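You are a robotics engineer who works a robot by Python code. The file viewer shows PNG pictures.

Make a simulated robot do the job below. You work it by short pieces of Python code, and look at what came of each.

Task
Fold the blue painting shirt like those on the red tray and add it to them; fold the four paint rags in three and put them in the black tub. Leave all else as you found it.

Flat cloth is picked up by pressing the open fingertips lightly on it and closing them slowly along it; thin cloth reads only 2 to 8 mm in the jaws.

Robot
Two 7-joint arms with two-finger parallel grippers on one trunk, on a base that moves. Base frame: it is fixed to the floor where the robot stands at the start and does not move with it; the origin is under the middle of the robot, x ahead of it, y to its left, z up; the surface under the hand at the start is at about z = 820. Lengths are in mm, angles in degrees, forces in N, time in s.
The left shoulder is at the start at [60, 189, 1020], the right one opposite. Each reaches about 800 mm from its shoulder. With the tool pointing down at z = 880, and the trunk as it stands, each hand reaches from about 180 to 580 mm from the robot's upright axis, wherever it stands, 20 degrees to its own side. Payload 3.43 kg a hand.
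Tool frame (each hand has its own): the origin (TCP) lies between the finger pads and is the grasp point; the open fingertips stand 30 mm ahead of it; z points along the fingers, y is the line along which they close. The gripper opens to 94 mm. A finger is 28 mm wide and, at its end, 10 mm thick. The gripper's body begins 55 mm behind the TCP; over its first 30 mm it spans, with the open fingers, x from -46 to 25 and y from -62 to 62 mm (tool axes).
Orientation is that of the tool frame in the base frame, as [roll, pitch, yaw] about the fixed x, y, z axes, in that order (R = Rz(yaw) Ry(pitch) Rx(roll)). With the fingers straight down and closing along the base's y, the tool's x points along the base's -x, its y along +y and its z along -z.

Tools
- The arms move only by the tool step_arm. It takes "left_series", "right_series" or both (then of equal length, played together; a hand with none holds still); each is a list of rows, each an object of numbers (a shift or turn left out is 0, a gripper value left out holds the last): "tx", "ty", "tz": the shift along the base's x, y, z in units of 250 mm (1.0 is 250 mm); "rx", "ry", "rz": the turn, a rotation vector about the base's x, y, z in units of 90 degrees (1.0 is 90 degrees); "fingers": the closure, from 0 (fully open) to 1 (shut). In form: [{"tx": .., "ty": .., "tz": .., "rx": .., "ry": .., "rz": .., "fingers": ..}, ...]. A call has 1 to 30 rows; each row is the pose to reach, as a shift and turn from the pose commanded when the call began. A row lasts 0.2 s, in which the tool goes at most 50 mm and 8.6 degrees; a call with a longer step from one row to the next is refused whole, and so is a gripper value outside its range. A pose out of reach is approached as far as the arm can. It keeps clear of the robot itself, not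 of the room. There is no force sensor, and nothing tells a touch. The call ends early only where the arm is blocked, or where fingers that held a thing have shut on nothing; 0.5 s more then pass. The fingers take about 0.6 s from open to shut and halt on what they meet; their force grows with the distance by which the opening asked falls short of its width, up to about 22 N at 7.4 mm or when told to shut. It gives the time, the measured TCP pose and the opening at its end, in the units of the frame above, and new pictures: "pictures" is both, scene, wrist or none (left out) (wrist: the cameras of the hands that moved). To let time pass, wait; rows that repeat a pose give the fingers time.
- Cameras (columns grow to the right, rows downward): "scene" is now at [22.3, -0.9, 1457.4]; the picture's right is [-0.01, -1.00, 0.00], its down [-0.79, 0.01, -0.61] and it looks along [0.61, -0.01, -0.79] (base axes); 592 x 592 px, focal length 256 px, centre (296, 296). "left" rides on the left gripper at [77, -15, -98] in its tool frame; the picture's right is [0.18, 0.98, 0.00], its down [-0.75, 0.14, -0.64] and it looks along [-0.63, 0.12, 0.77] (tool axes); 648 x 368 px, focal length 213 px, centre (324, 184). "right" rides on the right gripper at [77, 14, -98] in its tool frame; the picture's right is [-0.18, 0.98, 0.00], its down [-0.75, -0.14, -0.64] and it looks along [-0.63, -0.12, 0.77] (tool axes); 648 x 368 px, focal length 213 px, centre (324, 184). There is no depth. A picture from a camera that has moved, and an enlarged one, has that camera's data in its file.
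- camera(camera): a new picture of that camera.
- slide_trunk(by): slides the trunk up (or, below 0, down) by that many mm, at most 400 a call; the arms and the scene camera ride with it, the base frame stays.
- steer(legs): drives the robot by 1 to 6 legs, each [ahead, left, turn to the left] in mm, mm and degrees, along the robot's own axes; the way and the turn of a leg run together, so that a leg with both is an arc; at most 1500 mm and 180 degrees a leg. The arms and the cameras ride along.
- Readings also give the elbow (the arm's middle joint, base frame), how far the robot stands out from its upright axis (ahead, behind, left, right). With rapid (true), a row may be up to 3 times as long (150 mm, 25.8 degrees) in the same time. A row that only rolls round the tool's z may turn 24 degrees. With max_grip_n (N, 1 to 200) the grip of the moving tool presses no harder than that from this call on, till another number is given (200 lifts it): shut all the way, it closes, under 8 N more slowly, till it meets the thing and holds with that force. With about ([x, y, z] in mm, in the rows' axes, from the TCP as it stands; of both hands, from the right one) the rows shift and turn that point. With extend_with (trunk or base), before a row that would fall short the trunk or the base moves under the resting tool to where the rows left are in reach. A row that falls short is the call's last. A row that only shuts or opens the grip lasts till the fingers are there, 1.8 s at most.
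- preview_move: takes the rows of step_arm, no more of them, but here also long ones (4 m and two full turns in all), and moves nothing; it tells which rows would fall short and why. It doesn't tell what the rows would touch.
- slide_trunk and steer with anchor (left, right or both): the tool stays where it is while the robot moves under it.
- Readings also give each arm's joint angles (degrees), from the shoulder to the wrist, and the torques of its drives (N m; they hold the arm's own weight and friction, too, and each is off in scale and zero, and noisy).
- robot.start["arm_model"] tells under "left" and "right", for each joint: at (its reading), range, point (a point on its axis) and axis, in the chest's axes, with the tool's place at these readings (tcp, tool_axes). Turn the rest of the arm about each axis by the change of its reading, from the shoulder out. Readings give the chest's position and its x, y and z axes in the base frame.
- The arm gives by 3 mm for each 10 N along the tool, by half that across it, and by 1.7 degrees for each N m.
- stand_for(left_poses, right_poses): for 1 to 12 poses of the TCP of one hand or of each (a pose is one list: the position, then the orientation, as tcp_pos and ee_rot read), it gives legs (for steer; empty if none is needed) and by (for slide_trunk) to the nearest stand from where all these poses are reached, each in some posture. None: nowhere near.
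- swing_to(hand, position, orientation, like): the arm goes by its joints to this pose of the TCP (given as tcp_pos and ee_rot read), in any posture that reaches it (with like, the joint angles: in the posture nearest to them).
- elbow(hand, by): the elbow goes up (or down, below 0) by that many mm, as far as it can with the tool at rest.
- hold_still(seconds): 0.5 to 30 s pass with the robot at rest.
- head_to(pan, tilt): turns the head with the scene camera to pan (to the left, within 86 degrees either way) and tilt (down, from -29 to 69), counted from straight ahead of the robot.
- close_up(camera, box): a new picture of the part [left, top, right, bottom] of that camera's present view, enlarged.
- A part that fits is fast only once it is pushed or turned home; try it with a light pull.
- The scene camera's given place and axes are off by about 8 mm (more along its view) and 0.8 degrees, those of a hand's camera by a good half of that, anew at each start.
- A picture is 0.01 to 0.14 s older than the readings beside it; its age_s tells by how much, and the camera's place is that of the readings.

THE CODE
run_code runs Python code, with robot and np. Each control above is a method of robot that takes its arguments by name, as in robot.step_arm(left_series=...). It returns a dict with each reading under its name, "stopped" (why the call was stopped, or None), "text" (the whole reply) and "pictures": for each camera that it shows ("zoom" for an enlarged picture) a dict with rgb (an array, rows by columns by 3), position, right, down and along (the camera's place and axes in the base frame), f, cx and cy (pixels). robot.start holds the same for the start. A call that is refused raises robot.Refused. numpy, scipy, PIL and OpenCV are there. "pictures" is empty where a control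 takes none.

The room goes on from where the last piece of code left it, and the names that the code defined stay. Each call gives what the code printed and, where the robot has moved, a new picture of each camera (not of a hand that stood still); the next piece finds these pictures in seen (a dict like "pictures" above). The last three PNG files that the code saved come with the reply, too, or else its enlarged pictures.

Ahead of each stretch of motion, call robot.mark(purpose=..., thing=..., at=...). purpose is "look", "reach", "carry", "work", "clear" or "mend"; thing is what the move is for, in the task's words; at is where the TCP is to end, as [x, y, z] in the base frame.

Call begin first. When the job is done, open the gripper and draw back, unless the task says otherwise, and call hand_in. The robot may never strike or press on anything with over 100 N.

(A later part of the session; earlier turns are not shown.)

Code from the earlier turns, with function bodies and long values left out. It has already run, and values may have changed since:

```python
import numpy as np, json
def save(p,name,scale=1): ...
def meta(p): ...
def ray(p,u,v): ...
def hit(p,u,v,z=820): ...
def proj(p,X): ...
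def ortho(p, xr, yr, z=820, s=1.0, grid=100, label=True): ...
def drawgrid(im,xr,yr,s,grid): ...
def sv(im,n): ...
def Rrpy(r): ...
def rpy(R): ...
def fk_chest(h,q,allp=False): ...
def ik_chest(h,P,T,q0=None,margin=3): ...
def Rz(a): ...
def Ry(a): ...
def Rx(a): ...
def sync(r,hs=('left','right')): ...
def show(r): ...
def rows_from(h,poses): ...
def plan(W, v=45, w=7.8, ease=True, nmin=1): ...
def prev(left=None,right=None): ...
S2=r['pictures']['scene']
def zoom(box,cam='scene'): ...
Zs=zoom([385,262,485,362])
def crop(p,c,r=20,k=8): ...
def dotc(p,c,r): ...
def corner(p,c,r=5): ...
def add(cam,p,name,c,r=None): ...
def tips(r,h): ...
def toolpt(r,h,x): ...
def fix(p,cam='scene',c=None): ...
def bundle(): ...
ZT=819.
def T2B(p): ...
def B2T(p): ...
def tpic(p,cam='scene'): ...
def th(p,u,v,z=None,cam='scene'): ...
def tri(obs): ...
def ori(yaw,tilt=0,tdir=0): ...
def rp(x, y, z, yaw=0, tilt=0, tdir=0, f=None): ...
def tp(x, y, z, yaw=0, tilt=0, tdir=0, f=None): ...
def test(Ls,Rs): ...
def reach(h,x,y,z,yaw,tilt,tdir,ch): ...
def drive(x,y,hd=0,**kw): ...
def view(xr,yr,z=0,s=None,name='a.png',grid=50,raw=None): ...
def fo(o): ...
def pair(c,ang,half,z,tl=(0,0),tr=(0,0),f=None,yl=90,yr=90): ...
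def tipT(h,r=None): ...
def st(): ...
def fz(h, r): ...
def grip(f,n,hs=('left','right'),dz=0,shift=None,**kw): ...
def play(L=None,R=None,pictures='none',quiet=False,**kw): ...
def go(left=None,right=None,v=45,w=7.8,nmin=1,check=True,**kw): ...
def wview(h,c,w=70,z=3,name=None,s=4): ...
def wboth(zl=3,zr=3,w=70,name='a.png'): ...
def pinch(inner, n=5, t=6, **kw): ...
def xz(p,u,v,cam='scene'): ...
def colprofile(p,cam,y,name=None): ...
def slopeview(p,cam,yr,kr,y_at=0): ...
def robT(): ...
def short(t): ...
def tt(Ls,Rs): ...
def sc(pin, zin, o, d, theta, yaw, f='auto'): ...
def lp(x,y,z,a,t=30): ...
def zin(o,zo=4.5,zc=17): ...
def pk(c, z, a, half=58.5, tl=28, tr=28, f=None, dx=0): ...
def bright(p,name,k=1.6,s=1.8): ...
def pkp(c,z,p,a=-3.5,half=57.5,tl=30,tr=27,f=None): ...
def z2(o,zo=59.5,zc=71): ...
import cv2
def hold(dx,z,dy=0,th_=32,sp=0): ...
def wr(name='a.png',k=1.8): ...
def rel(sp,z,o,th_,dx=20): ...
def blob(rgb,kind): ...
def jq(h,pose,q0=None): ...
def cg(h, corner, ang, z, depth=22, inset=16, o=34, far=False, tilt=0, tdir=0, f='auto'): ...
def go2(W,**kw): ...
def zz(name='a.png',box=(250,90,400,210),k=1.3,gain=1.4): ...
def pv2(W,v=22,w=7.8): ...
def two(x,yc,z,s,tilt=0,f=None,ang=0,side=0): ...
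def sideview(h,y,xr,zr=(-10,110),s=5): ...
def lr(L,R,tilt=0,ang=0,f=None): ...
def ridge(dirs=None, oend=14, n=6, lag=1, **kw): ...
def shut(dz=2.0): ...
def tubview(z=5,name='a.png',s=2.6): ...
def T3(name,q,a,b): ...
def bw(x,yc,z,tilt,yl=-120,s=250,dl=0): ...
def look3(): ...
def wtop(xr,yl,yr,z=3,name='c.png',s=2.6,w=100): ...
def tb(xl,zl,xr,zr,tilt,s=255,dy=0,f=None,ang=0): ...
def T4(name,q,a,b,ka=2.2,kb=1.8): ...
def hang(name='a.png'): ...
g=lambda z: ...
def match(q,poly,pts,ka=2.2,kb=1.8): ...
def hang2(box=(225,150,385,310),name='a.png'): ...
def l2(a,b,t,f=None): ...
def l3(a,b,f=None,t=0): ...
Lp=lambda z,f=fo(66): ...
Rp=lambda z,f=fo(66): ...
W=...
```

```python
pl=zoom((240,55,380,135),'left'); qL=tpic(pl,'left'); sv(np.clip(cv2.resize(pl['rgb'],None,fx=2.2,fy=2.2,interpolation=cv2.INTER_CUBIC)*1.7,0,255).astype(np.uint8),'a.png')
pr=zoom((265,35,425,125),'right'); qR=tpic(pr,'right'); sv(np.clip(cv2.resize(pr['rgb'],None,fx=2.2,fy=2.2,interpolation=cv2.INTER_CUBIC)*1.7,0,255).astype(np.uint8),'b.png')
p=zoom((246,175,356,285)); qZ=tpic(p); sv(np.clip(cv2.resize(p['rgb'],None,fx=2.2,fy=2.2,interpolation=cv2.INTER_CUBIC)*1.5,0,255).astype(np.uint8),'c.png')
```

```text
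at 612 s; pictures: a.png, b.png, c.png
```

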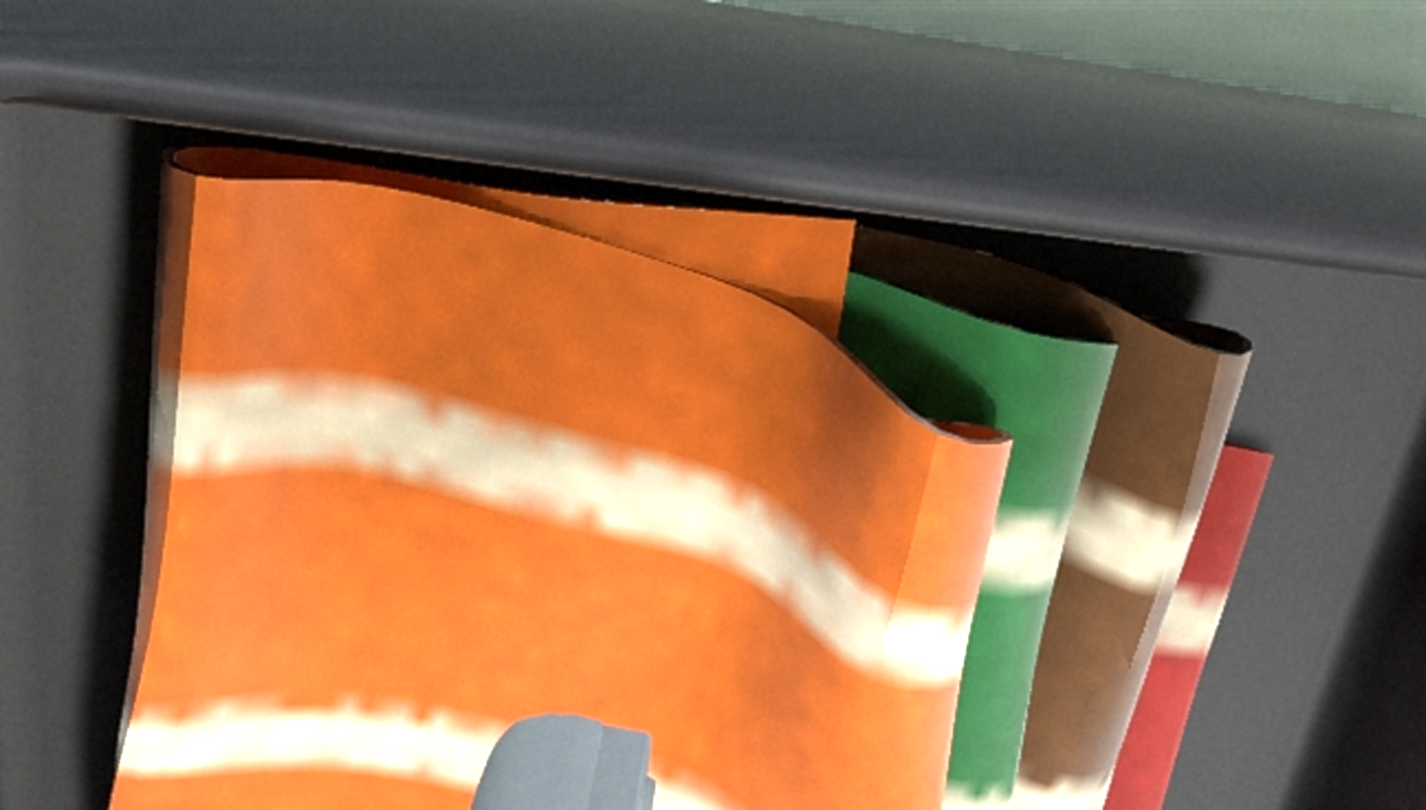

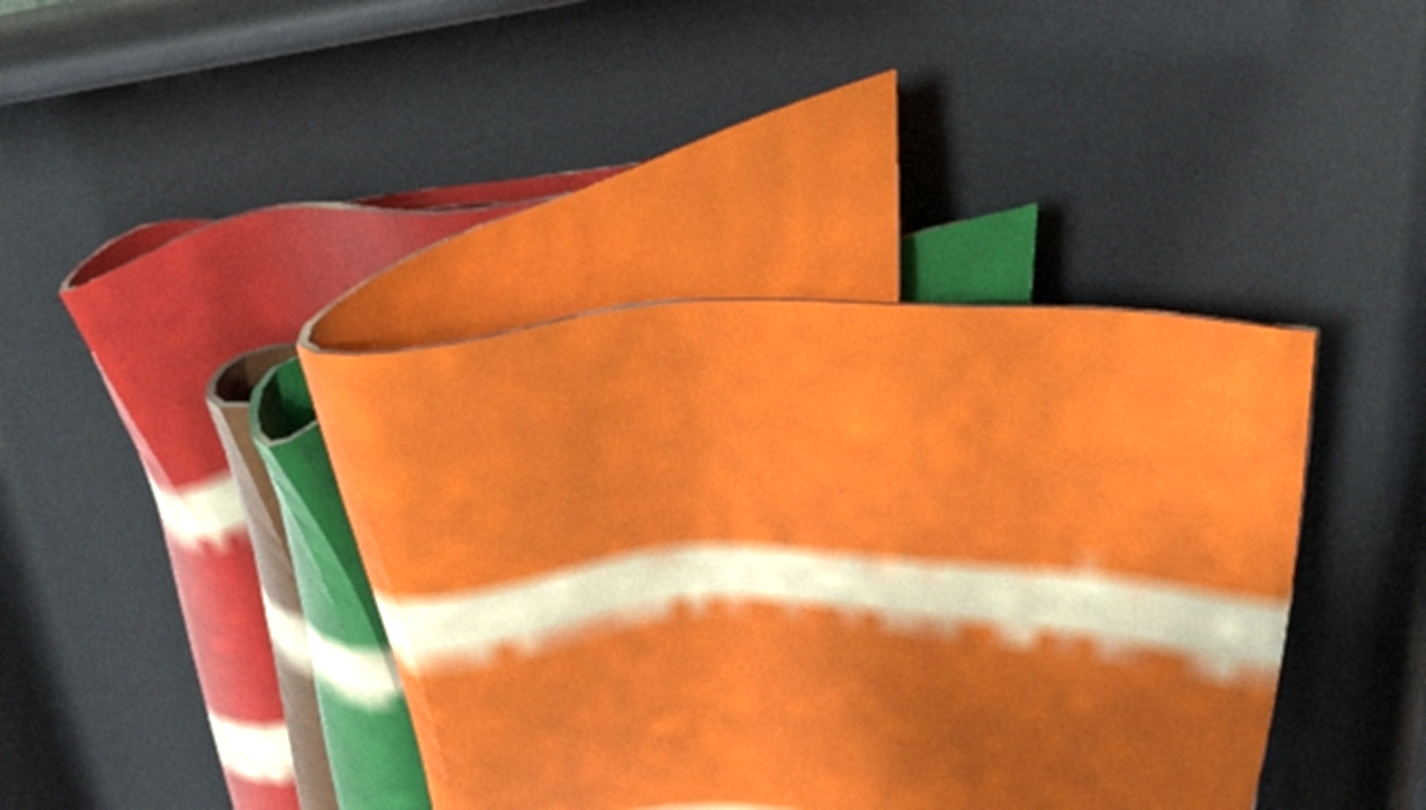

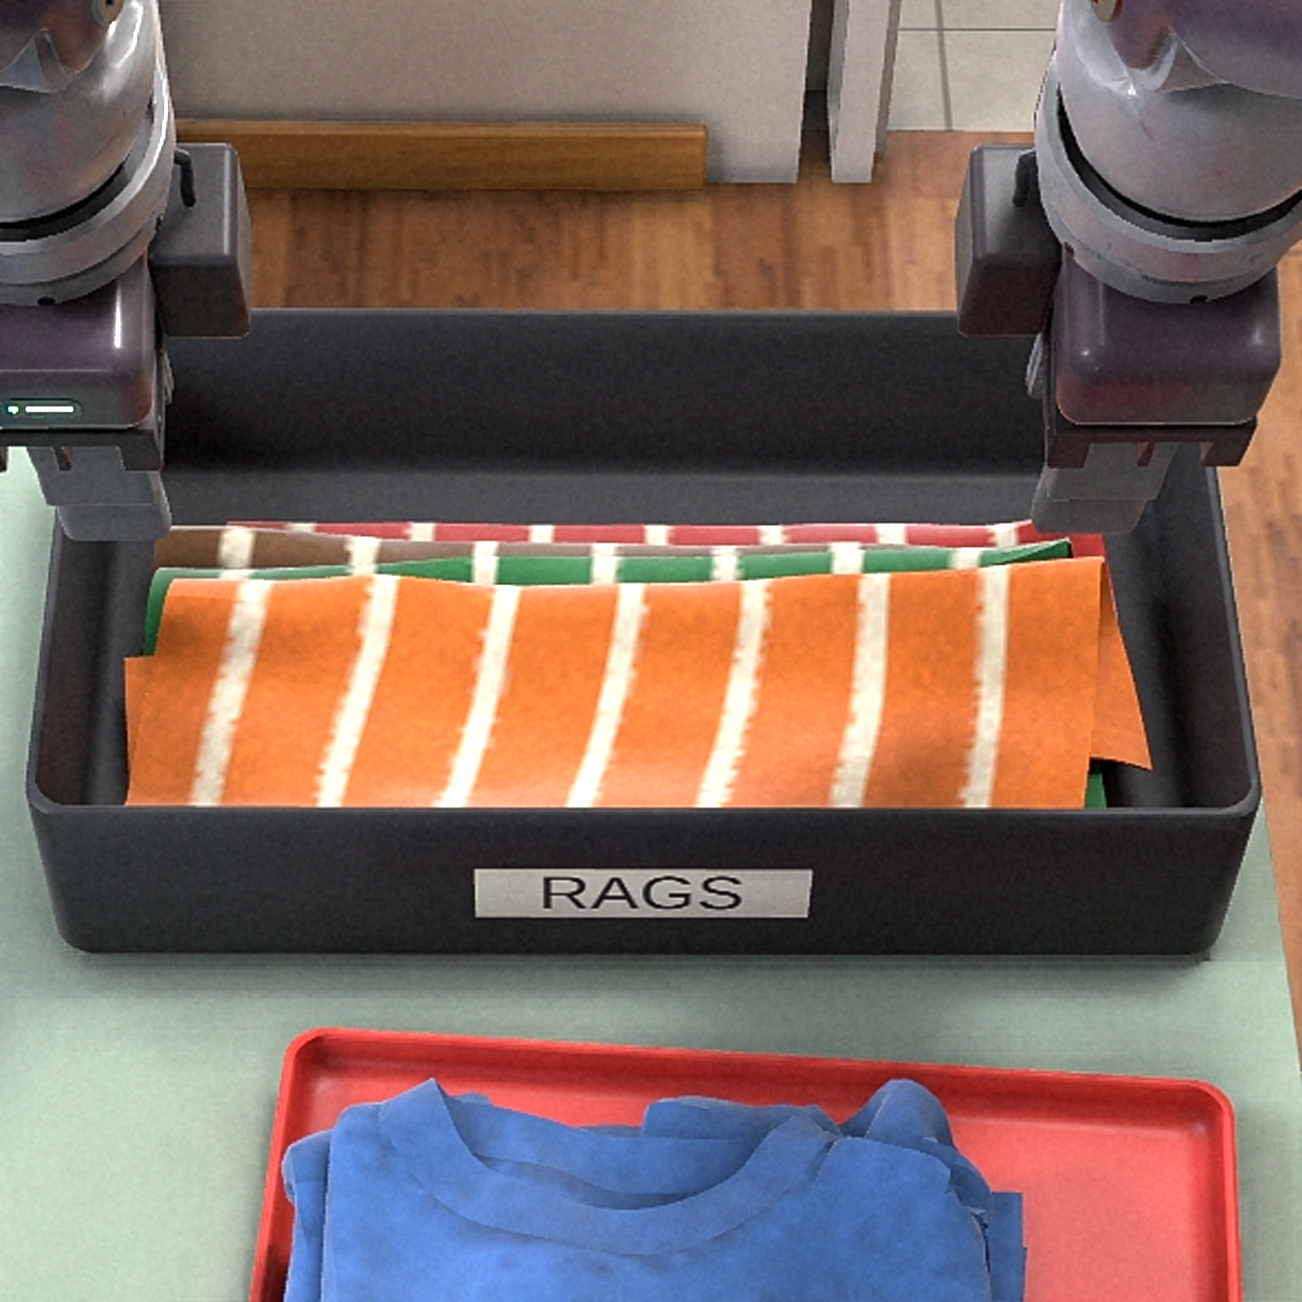

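```python
k3=dict(ka=2.2,kb=2.2)
T4('far L',qL,(1010,440),(172,582),**k3); T4('flap L',qL,(856,221),(125,657),**k3)
T4('far R',qR,(303,348),(1103,558),**k3); T4('hem R',qR,(895,70),(1150,768),**k3)
Z=view((10,330),(-660,-290),z=90,name='a.png',raw=None)
pl=zoom((0,75,215,320),'left'); pr=zoom((430,0,648,300),'right')
sv(np.vstack([np.clip(cv2.resize(q['rgb'],None,fx=2,fy=2,interpolation=cv2.INTER_CUBIC)*1.4,0,255).astype(np.uint8) for q in(pl,pr)]),'b.png')
p=zoom((250,250,365,355)); sv(np.clip(cv2.resize(p['rgb'],None,fx=2,fy=2,interpolation=cv2.INTER_CUBIC)*1.3,0,255).astype(np.uint8),'c.png')
```

```text
far L [ 483.4 -319.6   41.6] [array([ -9.2, -12. ]), array([ 2.9, -4.5])]
flap L [ 468.4 -303.4   22.7] [array([ -6.5, -11.2]), array([ 2.9, -3.1])]
far R [ 484.3 -609.9   48.9] [array([ 1.5, -2.2]), array([-0.5, -0.7])]
hem R [ 421.9 -623.5   22. ] [array([ 0.9, -2.1]), array([-0.5, -0.3])]
at 612 s; pictures: a.png, b.png, c.png
```

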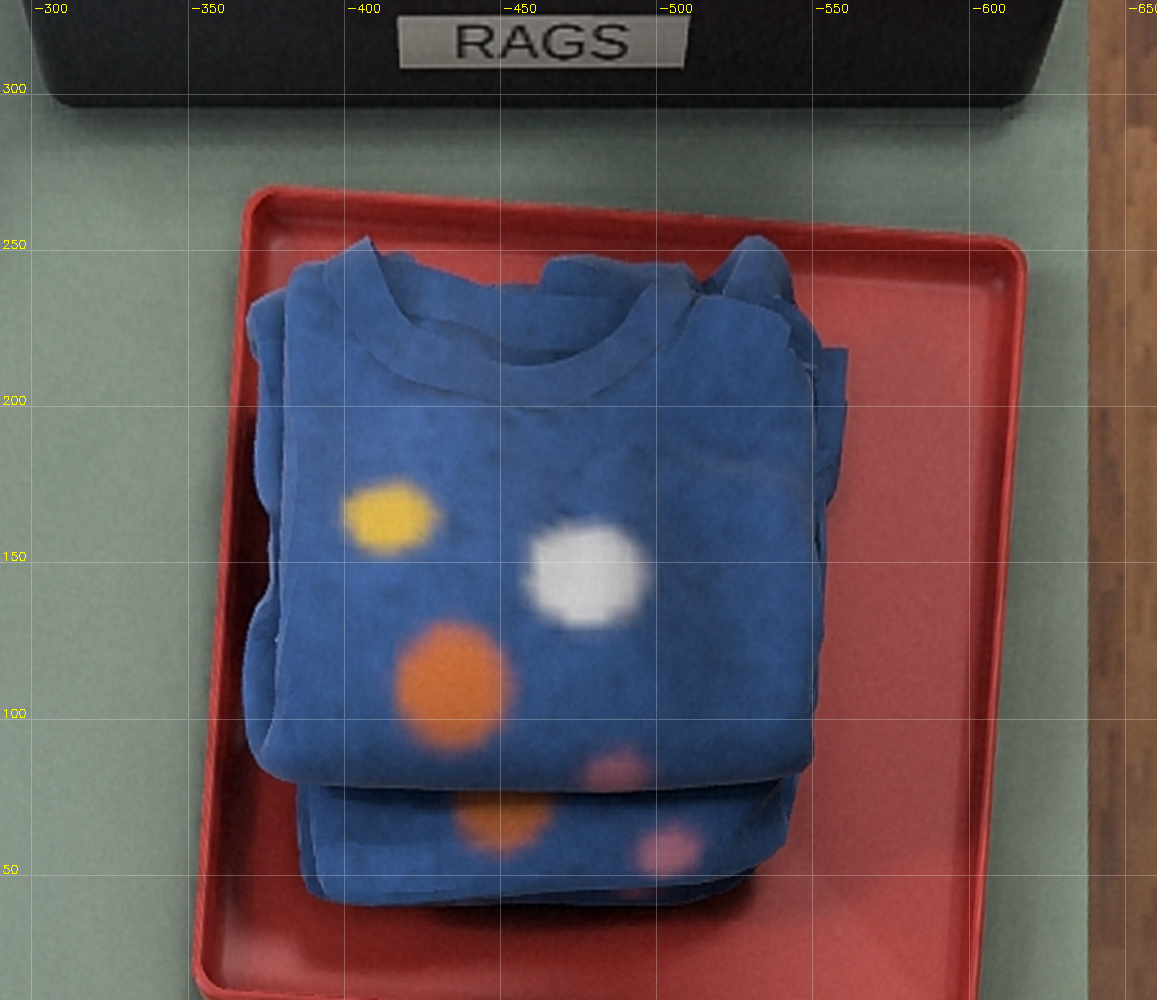

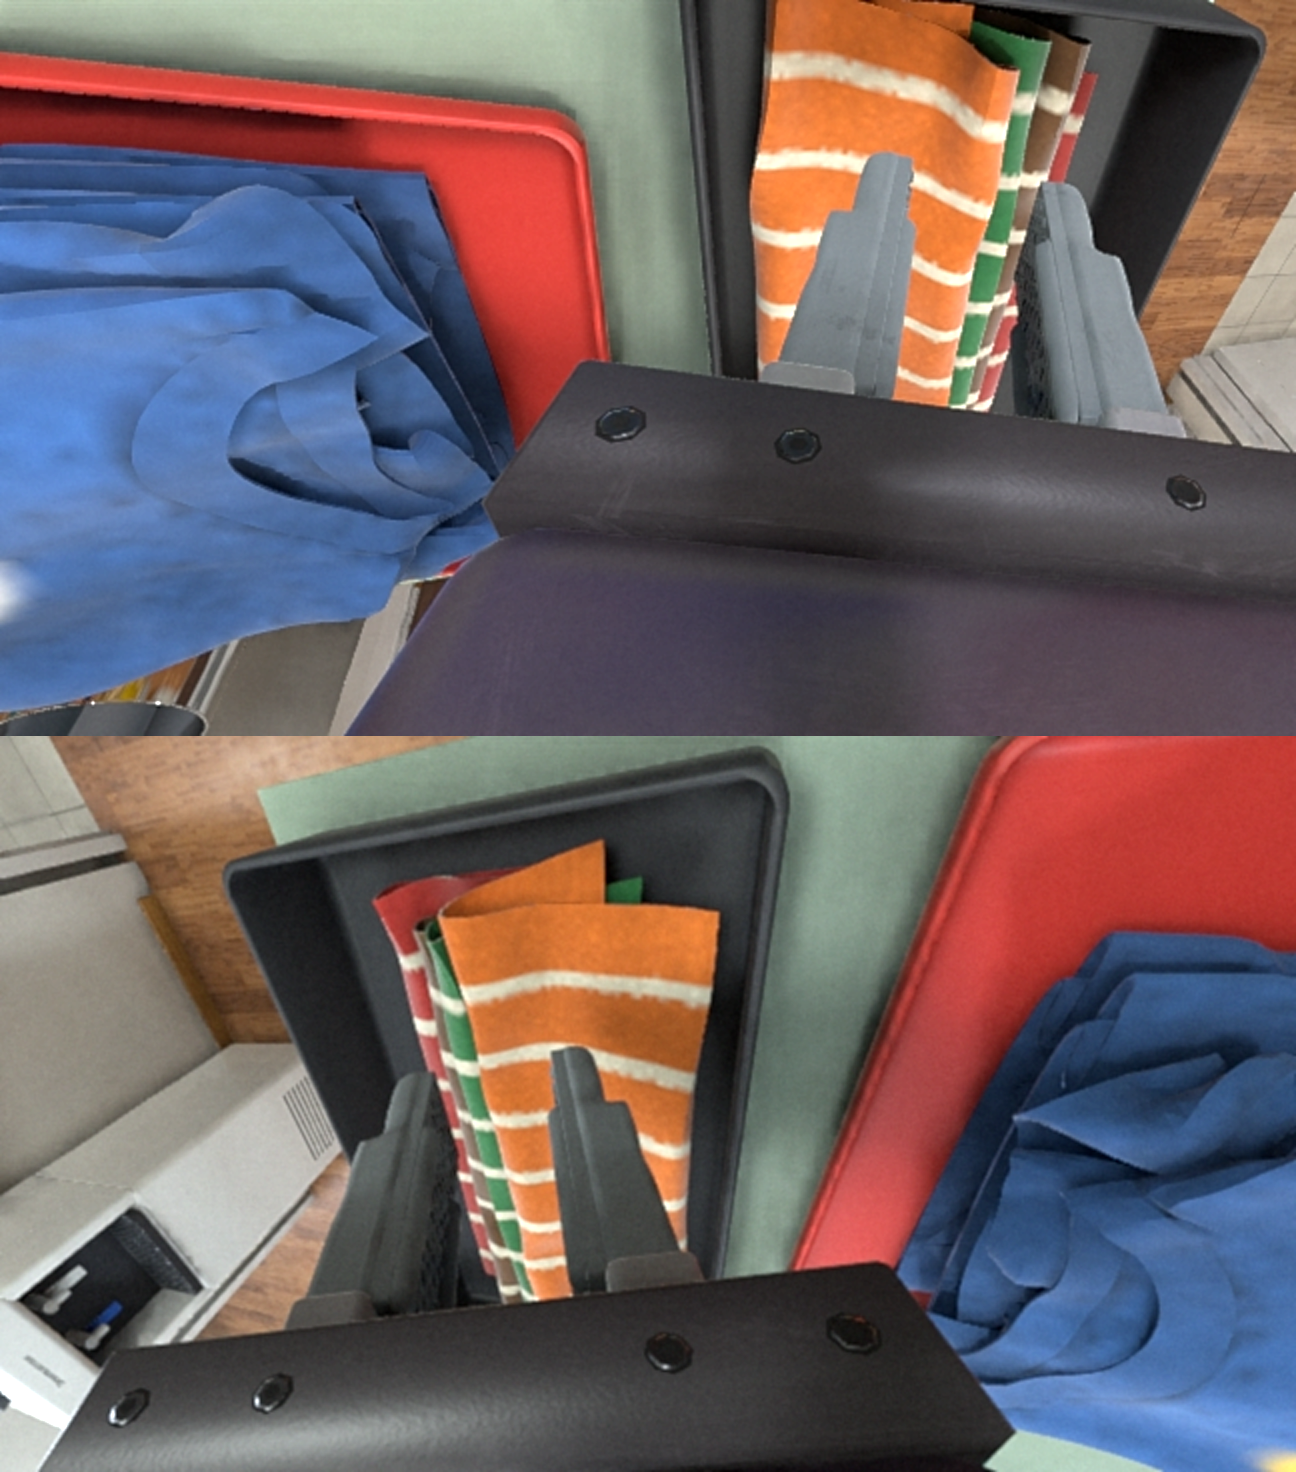

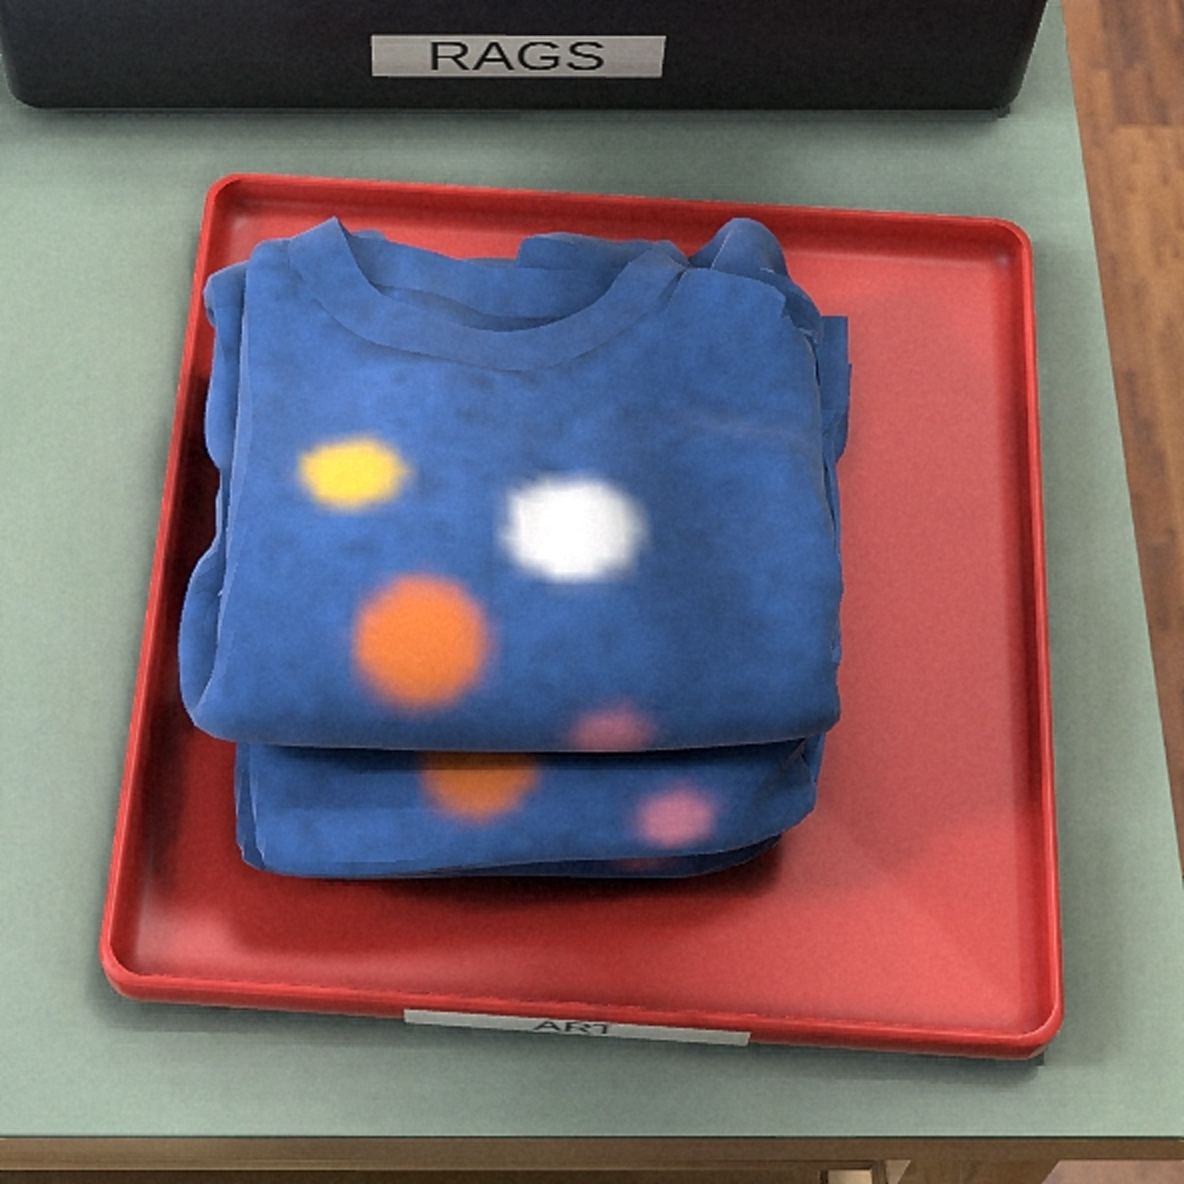

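```python
robot.mark(purpose='clear',thing='black tub and red tray',at=T2B([230,-446,ZT+320]).tolist())
W=[lr((360,-290,235),(360,-605,235),22,0,fo(65)),lr((240,-235,295),(240,-660,295),22,0,0.0)]
print(pv2(W,v=40)); go2(W,v=40,quiet=True); st()
p=robot.camera(camera='scene')['pictures']['scene']; save(p,'a.png',1.8)
p=zoom((215,180,385,360)); sv(np.clip(cv2.resize(p['rgb'],None,fx=2,fy=2,interpolation=cv2.INTER_CUBIC)*1.25,0,255).astype(np.uint8),'b.png')
```

```text
(8, 'every row is in reach')
left tip [ 240.  -236.7  294.6] cmd [ 240. -235.  295.] open 93.7 tq [0.0, -7.75, -8.42, -5.32, -0.02, -0.46, -0.04]
right tip [ 240.1 -661.1  294.4] cmd [ 240. -660.  295.] open 93.7 tq [-0.2, -7.91, -7.67, -5.38, 0.01, -0.35, -0.03]
at 614 s; pictures: scene, right, left, a.png, b.png
```

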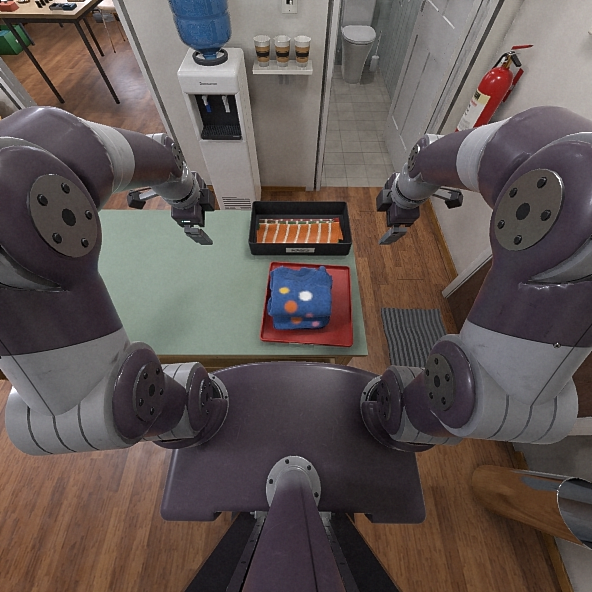

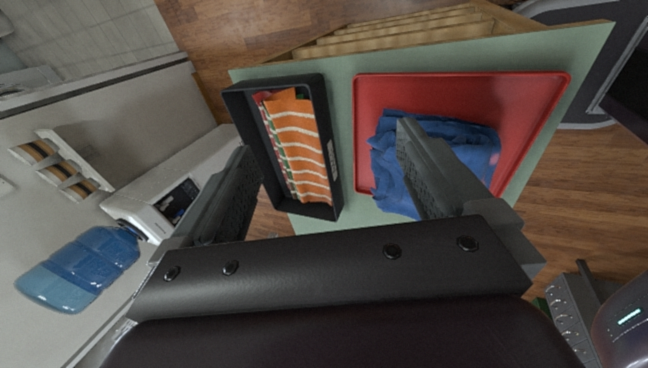

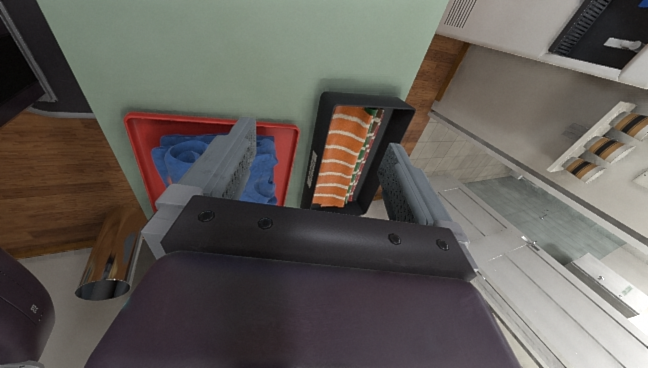

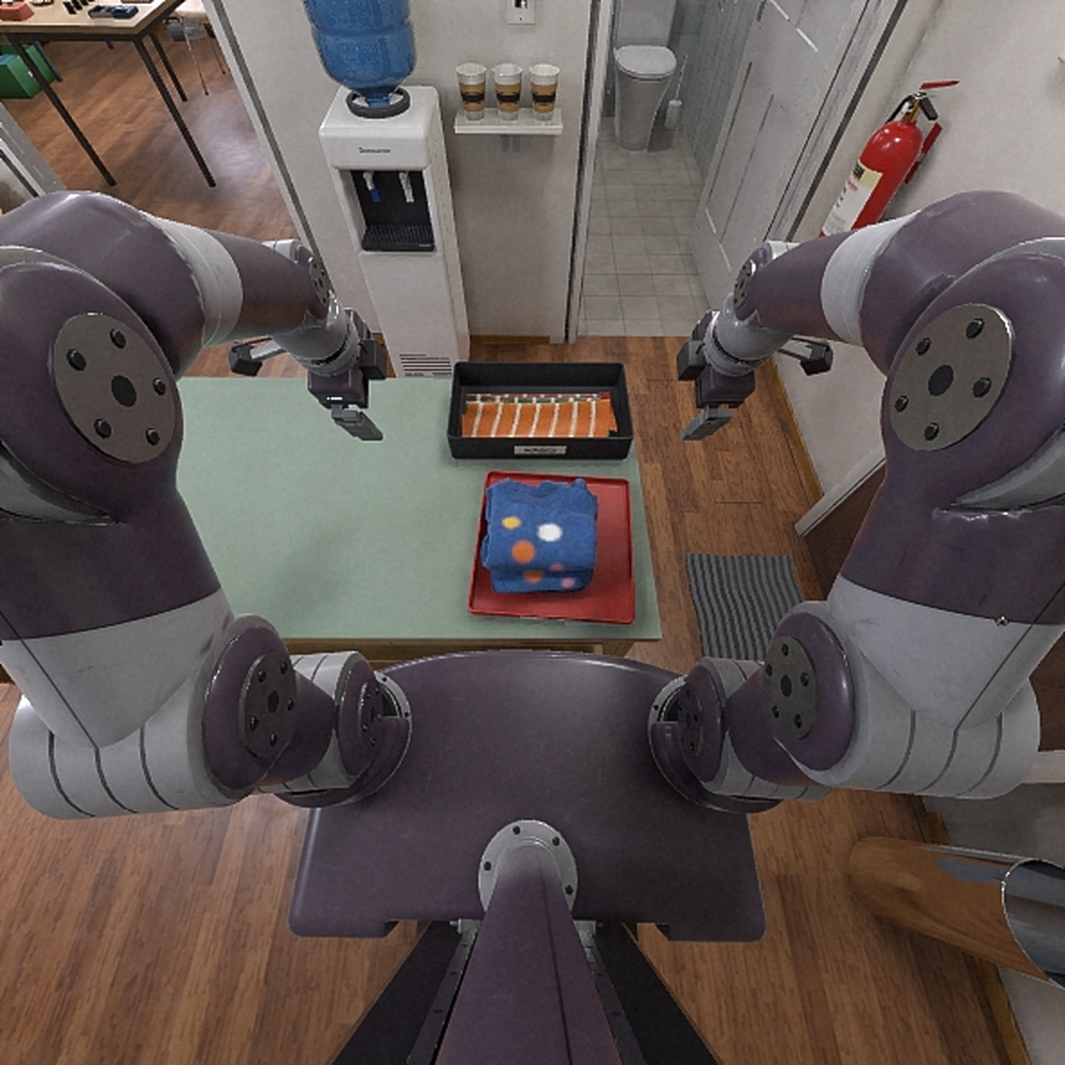

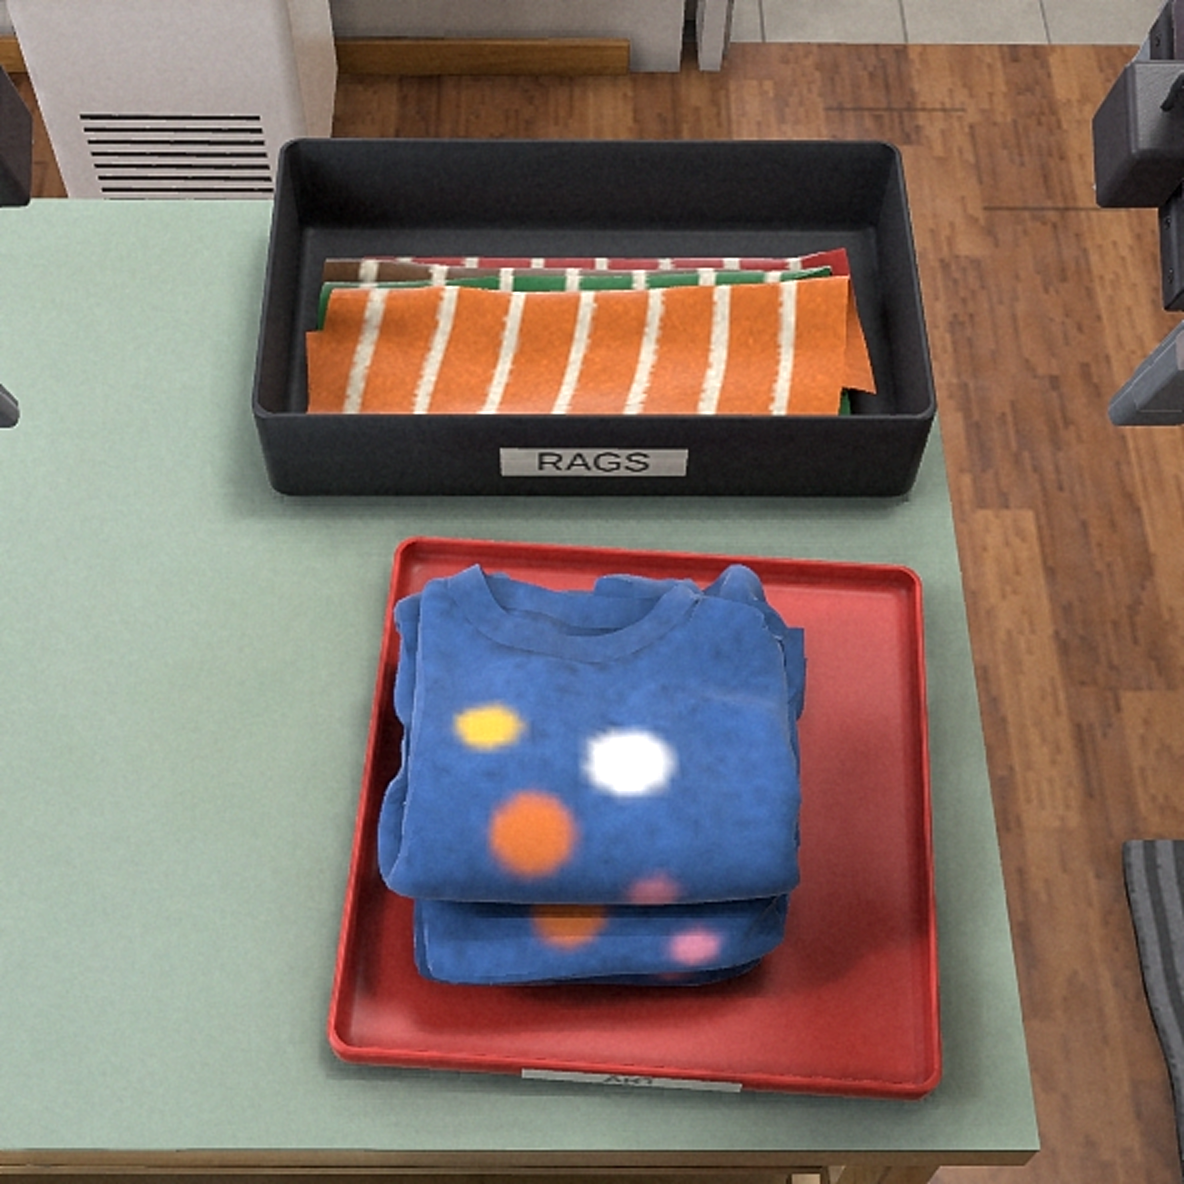

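```python
now=tpic(zoom((215,180,385,360)))
A=[]
for q in (tpic(Zs),tpic(S2),now):
    A.append(np.clip(ortho(q,(0,600),(-680,-260),z=ZT+20,s=1.3,grid=50)*1.3,0,255).astype(np.uint8))
sv(np.hstack(A),'a.png')
A=[np.clip(ortho(q,(0,320),(-650,-320),z=ZT+58,s=2.4,grid=50)*1.3,0,255).astype(np.uint8) for q in (tpic(Zs),now)]
sv(np.hstack(A),'b.png')
```

```text
at 614 s; pictures: a.png, b.png
```

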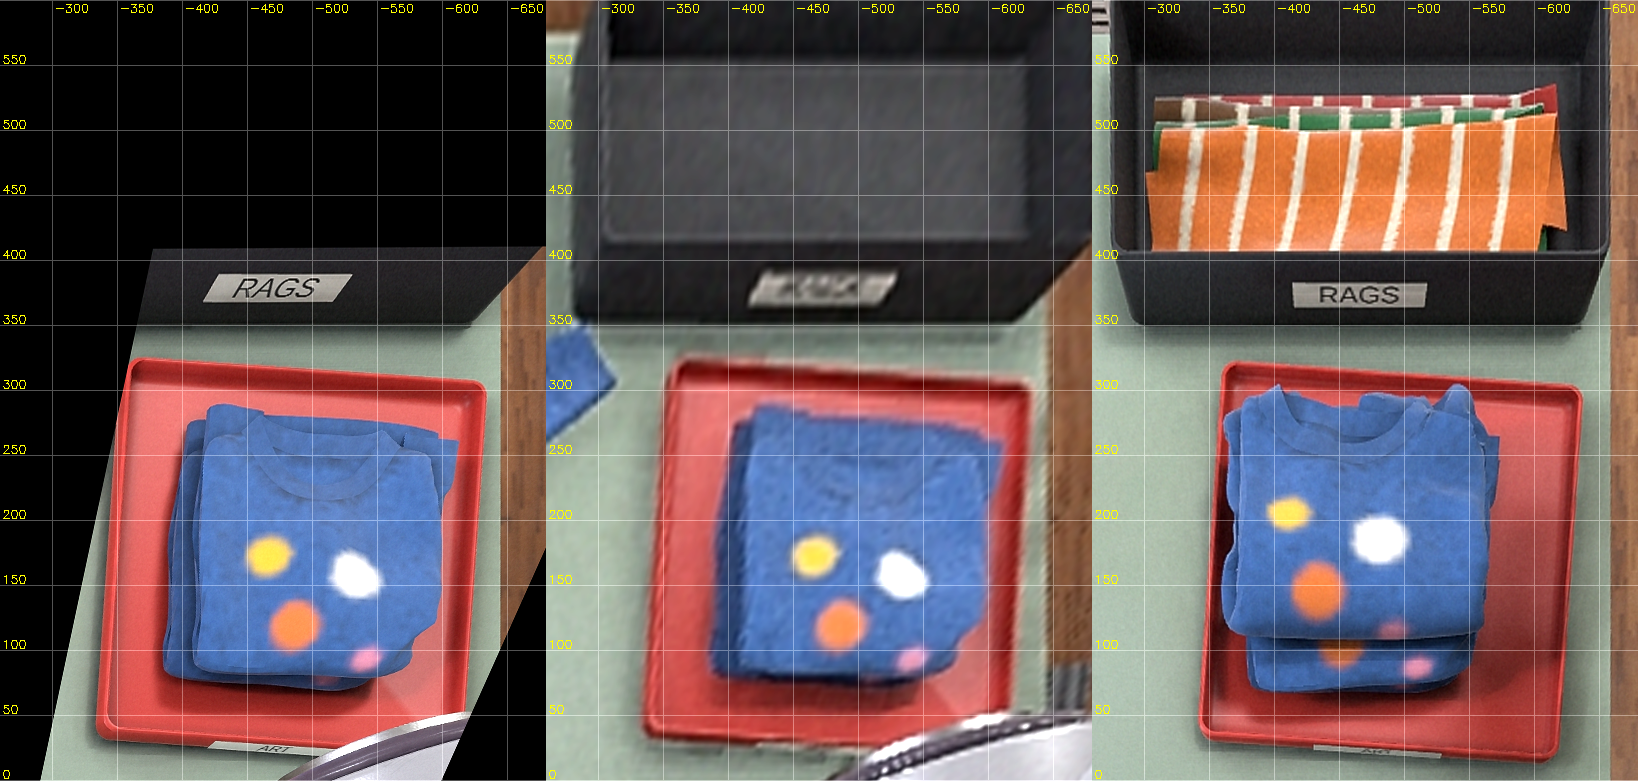

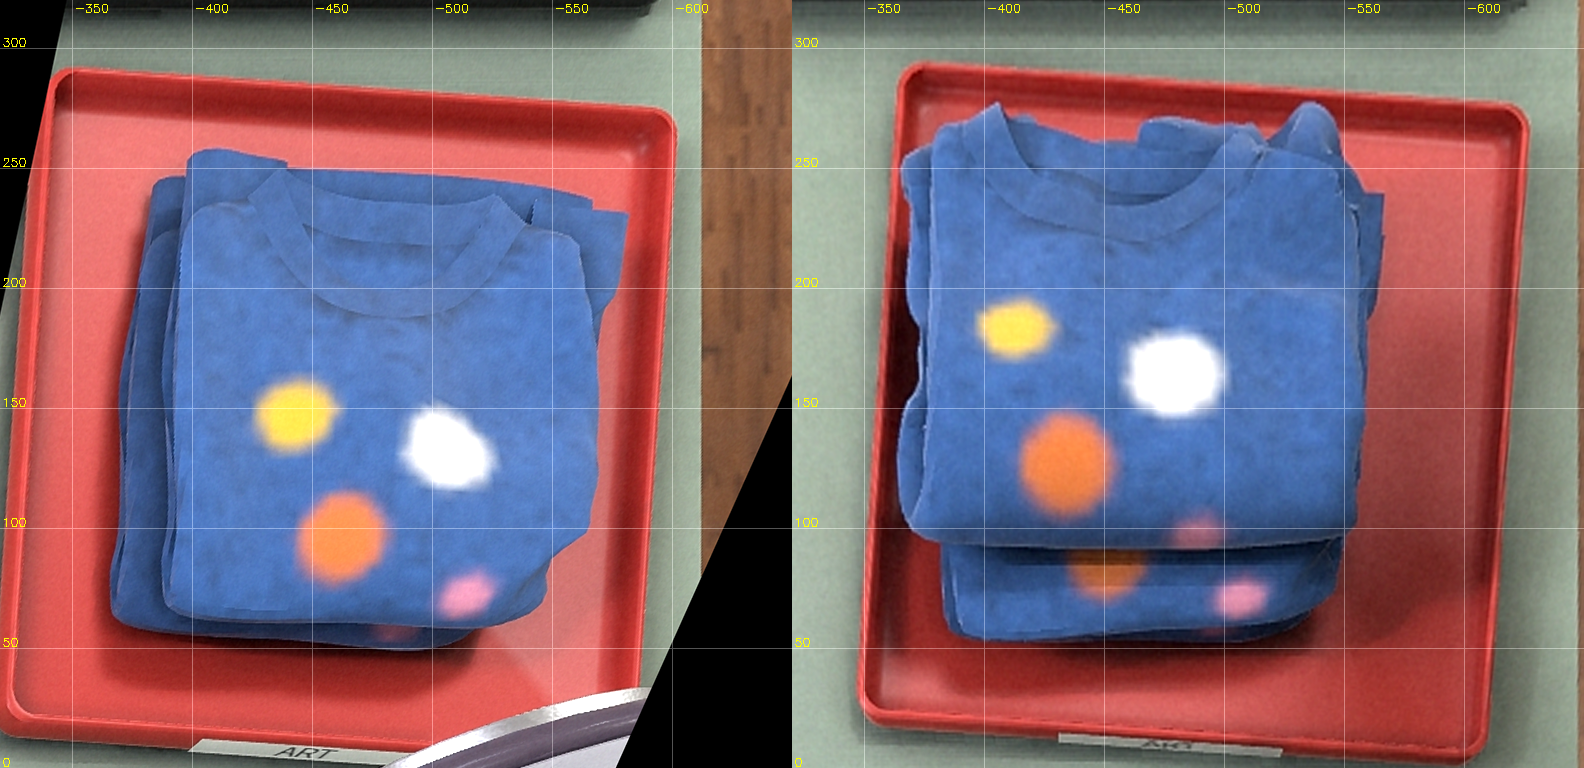

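Request:
hand_in()

```text
Handed in.
```

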